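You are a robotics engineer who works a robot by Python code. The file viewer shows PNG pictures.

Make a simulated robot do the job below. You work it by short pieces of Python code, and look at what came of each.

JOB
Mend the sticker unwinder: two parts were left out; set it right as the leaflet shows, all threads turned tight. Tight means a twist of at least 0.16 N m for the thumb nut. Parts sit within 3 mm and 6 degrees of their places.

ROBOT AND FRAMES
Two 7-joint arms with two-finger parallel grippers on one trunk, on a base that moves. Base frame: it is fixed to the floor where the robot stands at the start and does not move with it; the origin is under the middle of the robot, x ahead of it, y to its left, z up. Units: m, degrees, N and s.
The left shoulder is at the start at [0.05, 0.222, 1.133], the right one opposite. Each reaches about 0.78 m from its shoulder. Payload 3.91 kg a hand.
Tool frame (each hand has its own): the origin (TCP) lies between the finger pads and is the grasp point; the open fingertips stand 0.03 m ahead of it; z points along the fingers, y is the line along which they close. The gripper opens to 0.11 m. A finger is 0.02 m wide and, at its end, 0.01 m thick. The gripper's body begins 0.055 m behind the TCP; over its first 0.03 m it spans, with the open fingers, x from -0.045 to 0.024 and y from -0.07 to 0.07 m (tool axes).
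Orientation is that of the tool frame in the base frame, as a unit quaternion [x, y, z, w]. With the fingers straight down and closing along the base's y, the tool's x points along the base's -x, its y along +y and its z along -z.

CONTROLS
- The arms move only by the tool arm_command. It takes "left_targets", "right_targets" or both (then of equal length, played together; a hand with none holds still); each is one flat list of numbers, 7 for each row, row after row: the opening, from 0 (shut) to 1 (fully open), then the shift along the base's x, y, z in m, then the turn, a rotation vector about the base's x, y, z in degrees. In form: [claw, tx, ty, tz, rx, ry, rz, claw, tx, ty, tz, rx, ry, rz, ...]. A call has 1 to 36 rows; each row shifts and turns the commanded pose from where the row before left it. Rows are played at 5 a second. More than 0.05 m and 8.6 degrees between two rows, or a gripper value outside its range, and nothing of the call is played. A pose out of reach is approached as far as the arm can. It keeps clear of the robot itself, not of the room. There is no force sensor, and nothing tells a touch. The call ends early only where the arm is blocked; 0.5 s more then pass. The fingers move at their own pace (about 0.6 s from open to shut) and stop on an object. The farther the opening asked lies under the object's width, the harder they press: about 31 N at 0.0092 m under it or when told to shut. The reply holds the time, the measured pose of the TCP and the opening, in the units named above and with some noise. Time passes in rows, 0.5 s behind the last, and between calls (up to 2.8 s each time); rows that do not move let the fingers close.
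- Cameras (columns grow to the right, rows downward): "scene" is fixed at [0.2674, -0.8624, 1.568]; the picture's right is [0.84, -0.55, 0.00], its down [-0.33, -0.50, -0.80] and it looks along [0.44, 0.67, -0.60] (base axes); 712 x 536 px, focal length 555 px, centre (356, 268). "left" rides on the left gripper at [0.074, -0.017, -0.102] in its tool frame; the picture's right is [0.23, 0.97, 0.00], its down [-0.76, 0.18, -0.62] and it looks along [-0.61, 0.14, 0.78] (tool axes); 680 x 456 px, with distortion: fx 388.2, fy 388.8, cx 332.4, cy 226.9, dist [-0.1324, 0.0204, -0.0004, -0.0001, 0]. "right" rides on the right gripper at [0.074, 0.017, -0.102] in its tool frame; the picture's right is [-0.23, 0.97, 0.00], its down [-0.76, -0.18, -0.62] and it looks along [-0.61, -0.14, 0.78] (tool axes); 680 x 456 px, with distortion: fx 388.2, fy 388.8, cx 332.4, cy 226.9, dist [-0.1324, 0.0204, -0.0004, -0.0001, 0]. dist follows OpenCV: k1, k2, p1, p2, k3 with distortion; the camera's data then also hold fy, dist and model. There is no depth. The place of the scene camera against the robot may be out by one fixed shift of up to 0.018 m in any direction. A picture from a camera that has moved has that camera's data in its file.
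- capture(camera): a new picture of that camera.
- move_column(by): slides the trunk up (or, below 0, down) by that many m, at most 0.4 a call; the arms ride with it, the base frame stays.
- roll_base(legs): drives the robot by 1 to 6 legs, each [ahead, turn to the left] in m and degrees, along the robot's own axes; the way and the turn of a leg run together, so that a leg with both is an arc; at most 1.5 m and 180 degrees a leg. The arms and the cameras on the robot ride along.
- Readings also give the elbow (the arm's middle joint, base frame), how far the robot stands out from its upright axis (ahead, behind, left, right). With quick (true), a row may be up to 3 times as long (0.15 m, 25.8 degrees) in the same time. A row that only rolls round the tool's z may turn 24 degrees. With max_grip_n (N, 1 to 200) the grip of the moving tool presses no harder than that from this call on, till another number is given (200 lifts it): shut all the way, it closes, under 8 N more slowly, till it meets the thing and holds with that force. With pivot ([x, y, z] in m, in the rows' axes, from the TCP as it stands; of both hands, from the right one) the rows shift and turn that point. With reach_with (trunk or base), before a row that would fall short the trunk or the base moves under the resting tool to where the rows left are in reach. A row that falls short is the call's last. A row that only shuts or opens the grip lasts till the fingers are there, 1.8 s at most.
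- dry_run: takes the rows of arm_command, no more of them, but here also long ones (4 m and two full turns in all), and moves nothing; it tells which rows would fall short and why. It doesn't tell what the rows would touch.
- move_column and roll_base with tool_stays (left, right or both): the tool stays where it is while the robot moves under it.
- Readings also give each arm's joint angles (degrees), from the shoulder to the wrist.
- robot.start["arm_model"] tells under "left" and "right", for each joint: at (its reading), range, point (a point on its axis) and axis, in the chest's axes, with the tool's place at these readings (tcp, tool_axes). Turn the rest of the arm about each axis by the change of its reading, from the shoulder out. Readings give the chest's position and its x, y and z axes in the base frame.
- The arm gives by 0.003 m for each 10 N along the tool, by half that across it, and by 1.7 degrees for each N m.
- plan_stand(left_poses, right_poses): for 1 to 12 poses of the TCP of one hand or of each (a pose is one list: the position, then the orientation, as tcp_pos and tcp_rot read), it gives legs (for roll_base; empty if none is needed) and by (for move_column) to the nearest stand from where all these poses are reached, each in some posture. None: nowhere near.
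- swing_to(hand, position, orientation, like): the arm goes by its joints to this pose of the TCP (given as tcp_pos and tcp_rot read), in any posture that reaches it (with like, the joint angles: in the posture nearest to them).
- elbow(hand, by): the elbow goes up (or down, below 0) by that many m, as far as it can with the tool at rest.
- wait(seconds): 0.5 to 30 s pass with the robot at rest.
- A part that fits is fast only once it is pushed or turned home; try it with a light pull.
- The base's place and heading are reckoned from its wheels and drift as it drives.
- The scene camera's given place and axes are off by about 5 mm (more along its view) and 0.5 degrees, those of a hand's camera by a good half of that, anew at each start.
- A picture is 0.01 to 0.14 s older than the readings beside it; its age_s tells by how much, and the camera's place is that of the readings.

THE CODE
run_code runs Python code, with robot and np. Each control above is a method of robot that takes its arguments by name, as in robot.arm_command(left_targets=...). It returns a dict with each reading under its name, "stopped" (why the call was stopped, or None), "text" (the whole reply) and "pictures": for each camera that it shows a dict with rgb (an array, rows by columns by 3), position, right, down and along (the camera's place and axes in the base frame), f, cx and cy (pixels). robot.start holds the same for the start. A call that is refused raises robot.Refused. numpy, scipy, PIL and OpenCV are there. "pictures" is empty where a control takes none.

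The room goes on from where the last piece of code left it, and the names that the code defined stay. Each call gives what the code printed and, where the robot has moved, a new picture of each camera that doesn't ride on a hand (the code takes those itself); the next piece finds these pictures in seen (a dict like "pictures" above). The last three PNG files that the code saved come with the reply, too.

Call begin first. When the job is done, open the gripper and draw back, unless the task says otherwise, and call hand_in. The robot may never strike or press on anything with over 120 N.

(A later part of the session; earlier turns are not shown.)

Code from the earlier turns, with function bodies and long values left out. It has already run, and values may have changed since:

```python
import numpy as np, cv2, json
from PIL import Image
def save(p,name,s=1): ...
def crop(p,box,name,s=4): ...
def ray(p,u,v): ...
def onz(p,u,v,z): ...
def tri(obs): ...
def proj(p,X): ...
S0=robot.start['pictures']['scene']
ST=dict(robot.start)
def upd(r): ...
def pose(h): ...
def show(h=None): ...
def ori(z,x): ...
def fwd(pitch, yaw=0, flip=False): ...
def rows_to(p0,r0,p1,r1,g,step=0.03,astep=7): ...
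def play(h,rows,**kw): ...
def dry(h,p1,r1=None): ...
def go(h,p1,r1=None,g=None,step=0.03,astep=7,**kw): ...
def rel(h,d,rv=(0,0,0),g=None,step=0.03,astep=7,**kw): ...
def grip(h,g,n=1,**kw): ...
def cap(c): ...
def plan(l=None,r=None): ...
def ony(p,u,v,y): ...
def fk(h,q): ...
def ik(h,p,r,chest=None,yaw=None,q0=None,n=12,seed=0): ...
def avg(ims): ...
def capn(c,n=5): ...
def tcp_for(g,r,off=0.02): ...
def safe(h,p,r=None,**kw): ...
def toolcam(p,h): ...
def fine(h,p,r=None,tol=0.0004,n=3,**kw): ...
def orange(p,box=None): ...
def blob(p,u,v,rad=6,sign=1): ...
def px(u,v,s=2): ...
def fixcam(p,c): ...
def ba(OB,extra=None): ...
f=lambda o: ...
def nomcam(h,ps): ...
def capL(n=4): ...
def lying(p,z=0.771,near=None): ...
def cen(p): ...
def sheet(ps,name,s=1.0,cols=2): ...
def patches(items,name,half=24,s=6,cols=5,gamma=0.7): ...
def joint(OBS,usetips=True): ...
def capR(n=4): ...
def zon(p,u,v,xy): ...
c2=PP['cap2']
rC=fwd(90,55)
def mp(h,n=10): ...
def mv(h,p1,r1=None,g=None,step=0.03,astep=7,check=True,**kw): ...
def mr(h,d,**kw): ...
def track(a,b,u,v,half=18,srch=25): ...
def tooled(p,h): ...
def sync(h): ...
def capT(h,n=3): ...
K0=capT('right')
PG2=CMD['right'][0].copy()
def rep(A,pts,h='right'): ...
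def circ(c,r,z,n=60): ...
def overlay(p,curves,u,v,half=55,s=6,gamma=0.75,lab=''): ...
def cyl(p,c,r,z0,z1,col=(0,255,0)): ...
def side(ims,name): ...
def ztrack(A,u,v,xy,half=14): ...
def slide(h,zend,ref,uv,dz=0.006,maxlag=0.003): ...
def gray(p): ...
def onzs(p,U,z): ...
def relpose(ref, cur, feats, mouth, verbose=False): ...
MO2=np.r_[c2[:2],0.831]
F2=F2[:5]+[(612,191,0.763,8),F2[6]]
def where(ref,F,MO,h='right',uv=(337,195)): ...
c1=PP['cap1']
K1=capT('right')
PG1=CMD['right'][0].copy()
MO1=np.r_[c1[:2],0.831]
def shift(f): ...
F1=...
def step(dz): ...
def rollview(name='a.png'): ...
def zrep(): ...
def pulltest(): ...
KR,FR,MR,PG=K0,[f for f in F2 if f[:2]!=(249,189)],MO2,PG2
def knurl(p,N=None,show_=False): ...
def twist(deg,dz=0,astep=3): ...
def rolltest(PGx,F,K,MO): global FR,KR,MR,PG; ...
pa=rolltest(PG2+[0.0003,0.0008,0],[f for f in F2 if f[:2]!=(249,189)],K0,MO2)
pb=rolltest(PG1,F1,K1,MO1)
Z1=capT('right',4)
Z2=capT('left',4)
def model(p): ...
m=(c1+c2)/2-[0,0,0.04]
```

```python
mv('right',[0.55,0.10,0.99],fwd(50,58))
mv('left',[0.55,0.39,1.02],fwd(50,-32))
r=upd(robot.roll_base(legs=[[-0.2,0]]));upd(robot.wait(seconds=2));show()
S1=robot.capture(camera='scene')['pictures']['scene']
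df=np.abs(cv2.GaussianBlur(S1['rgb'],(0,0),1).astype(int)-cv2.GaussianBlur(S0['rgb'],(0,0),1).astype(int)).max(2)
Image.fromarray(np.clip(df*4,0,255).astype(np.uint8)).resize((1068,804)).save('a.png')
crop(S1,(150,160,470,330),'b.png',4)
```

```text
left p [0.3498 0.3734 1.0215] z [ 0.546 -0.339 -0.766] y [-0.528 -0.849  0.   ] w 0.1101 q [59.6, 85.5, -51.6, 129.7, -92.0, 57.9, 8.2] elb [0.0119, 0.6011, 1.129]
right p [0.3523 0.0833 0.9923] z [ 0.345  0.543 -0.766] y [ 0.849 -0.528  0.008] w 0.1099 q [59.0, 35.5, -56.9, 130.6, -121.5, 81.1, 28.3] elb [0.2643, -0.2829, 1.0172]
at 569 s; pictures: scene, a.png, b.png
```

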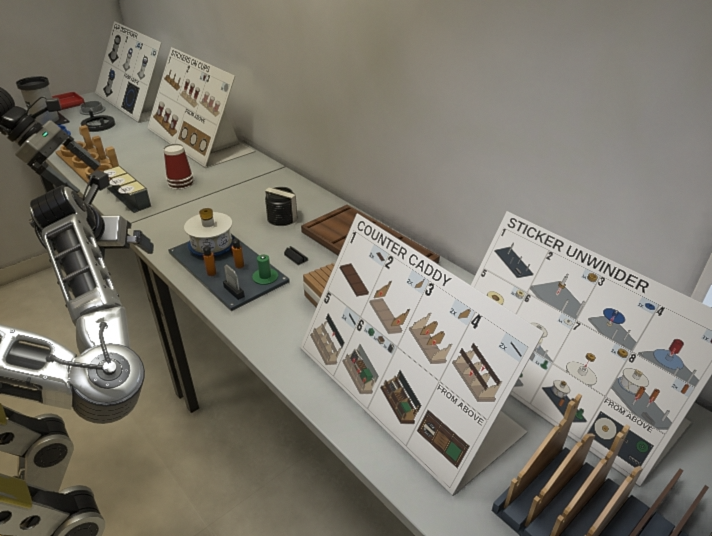

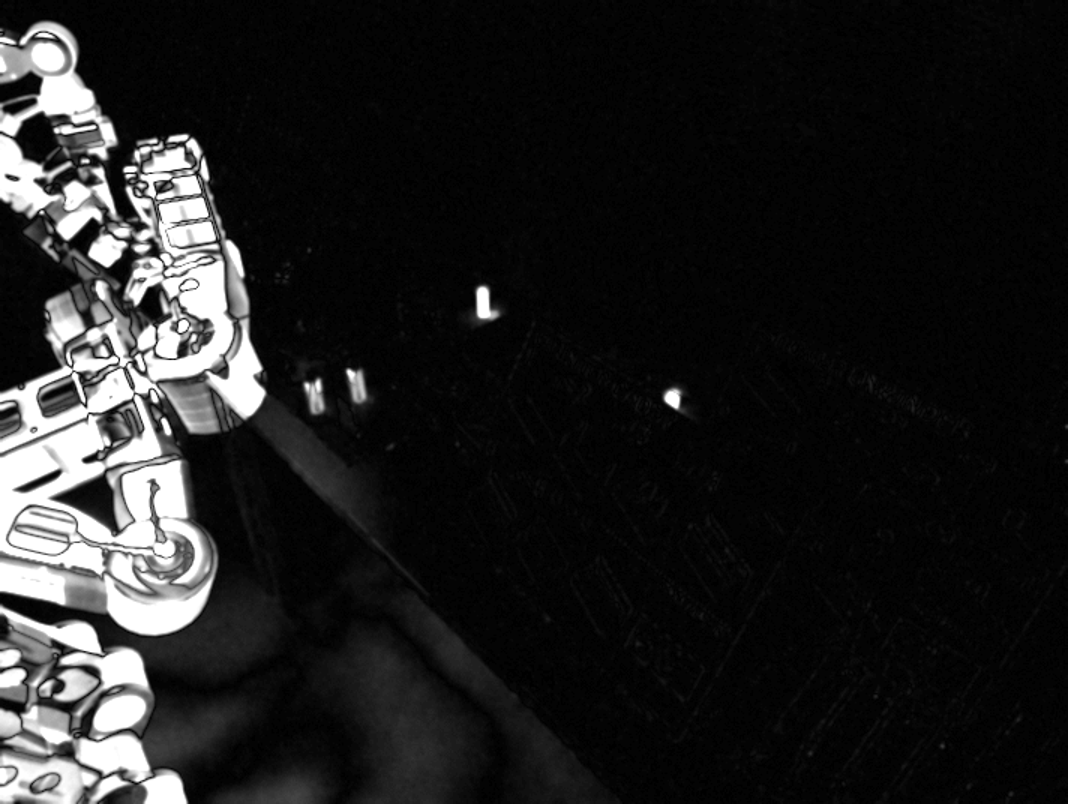

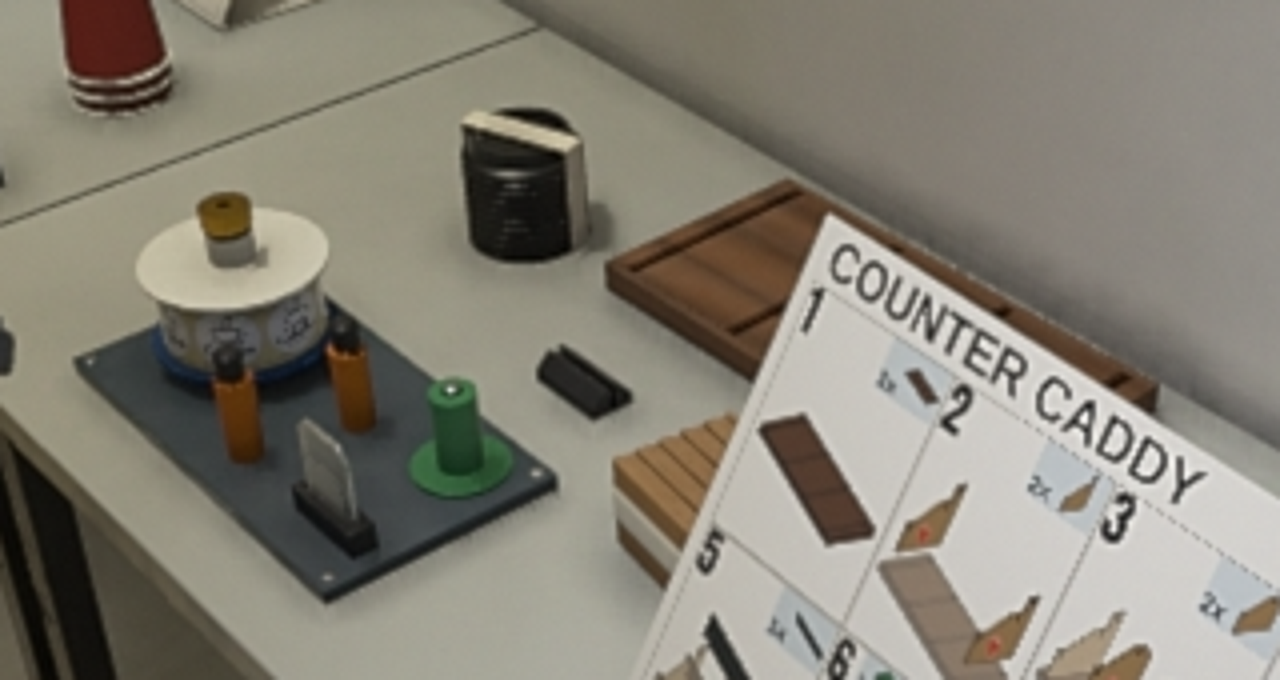

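Request:
hand_in()

```text
Handed in.
```

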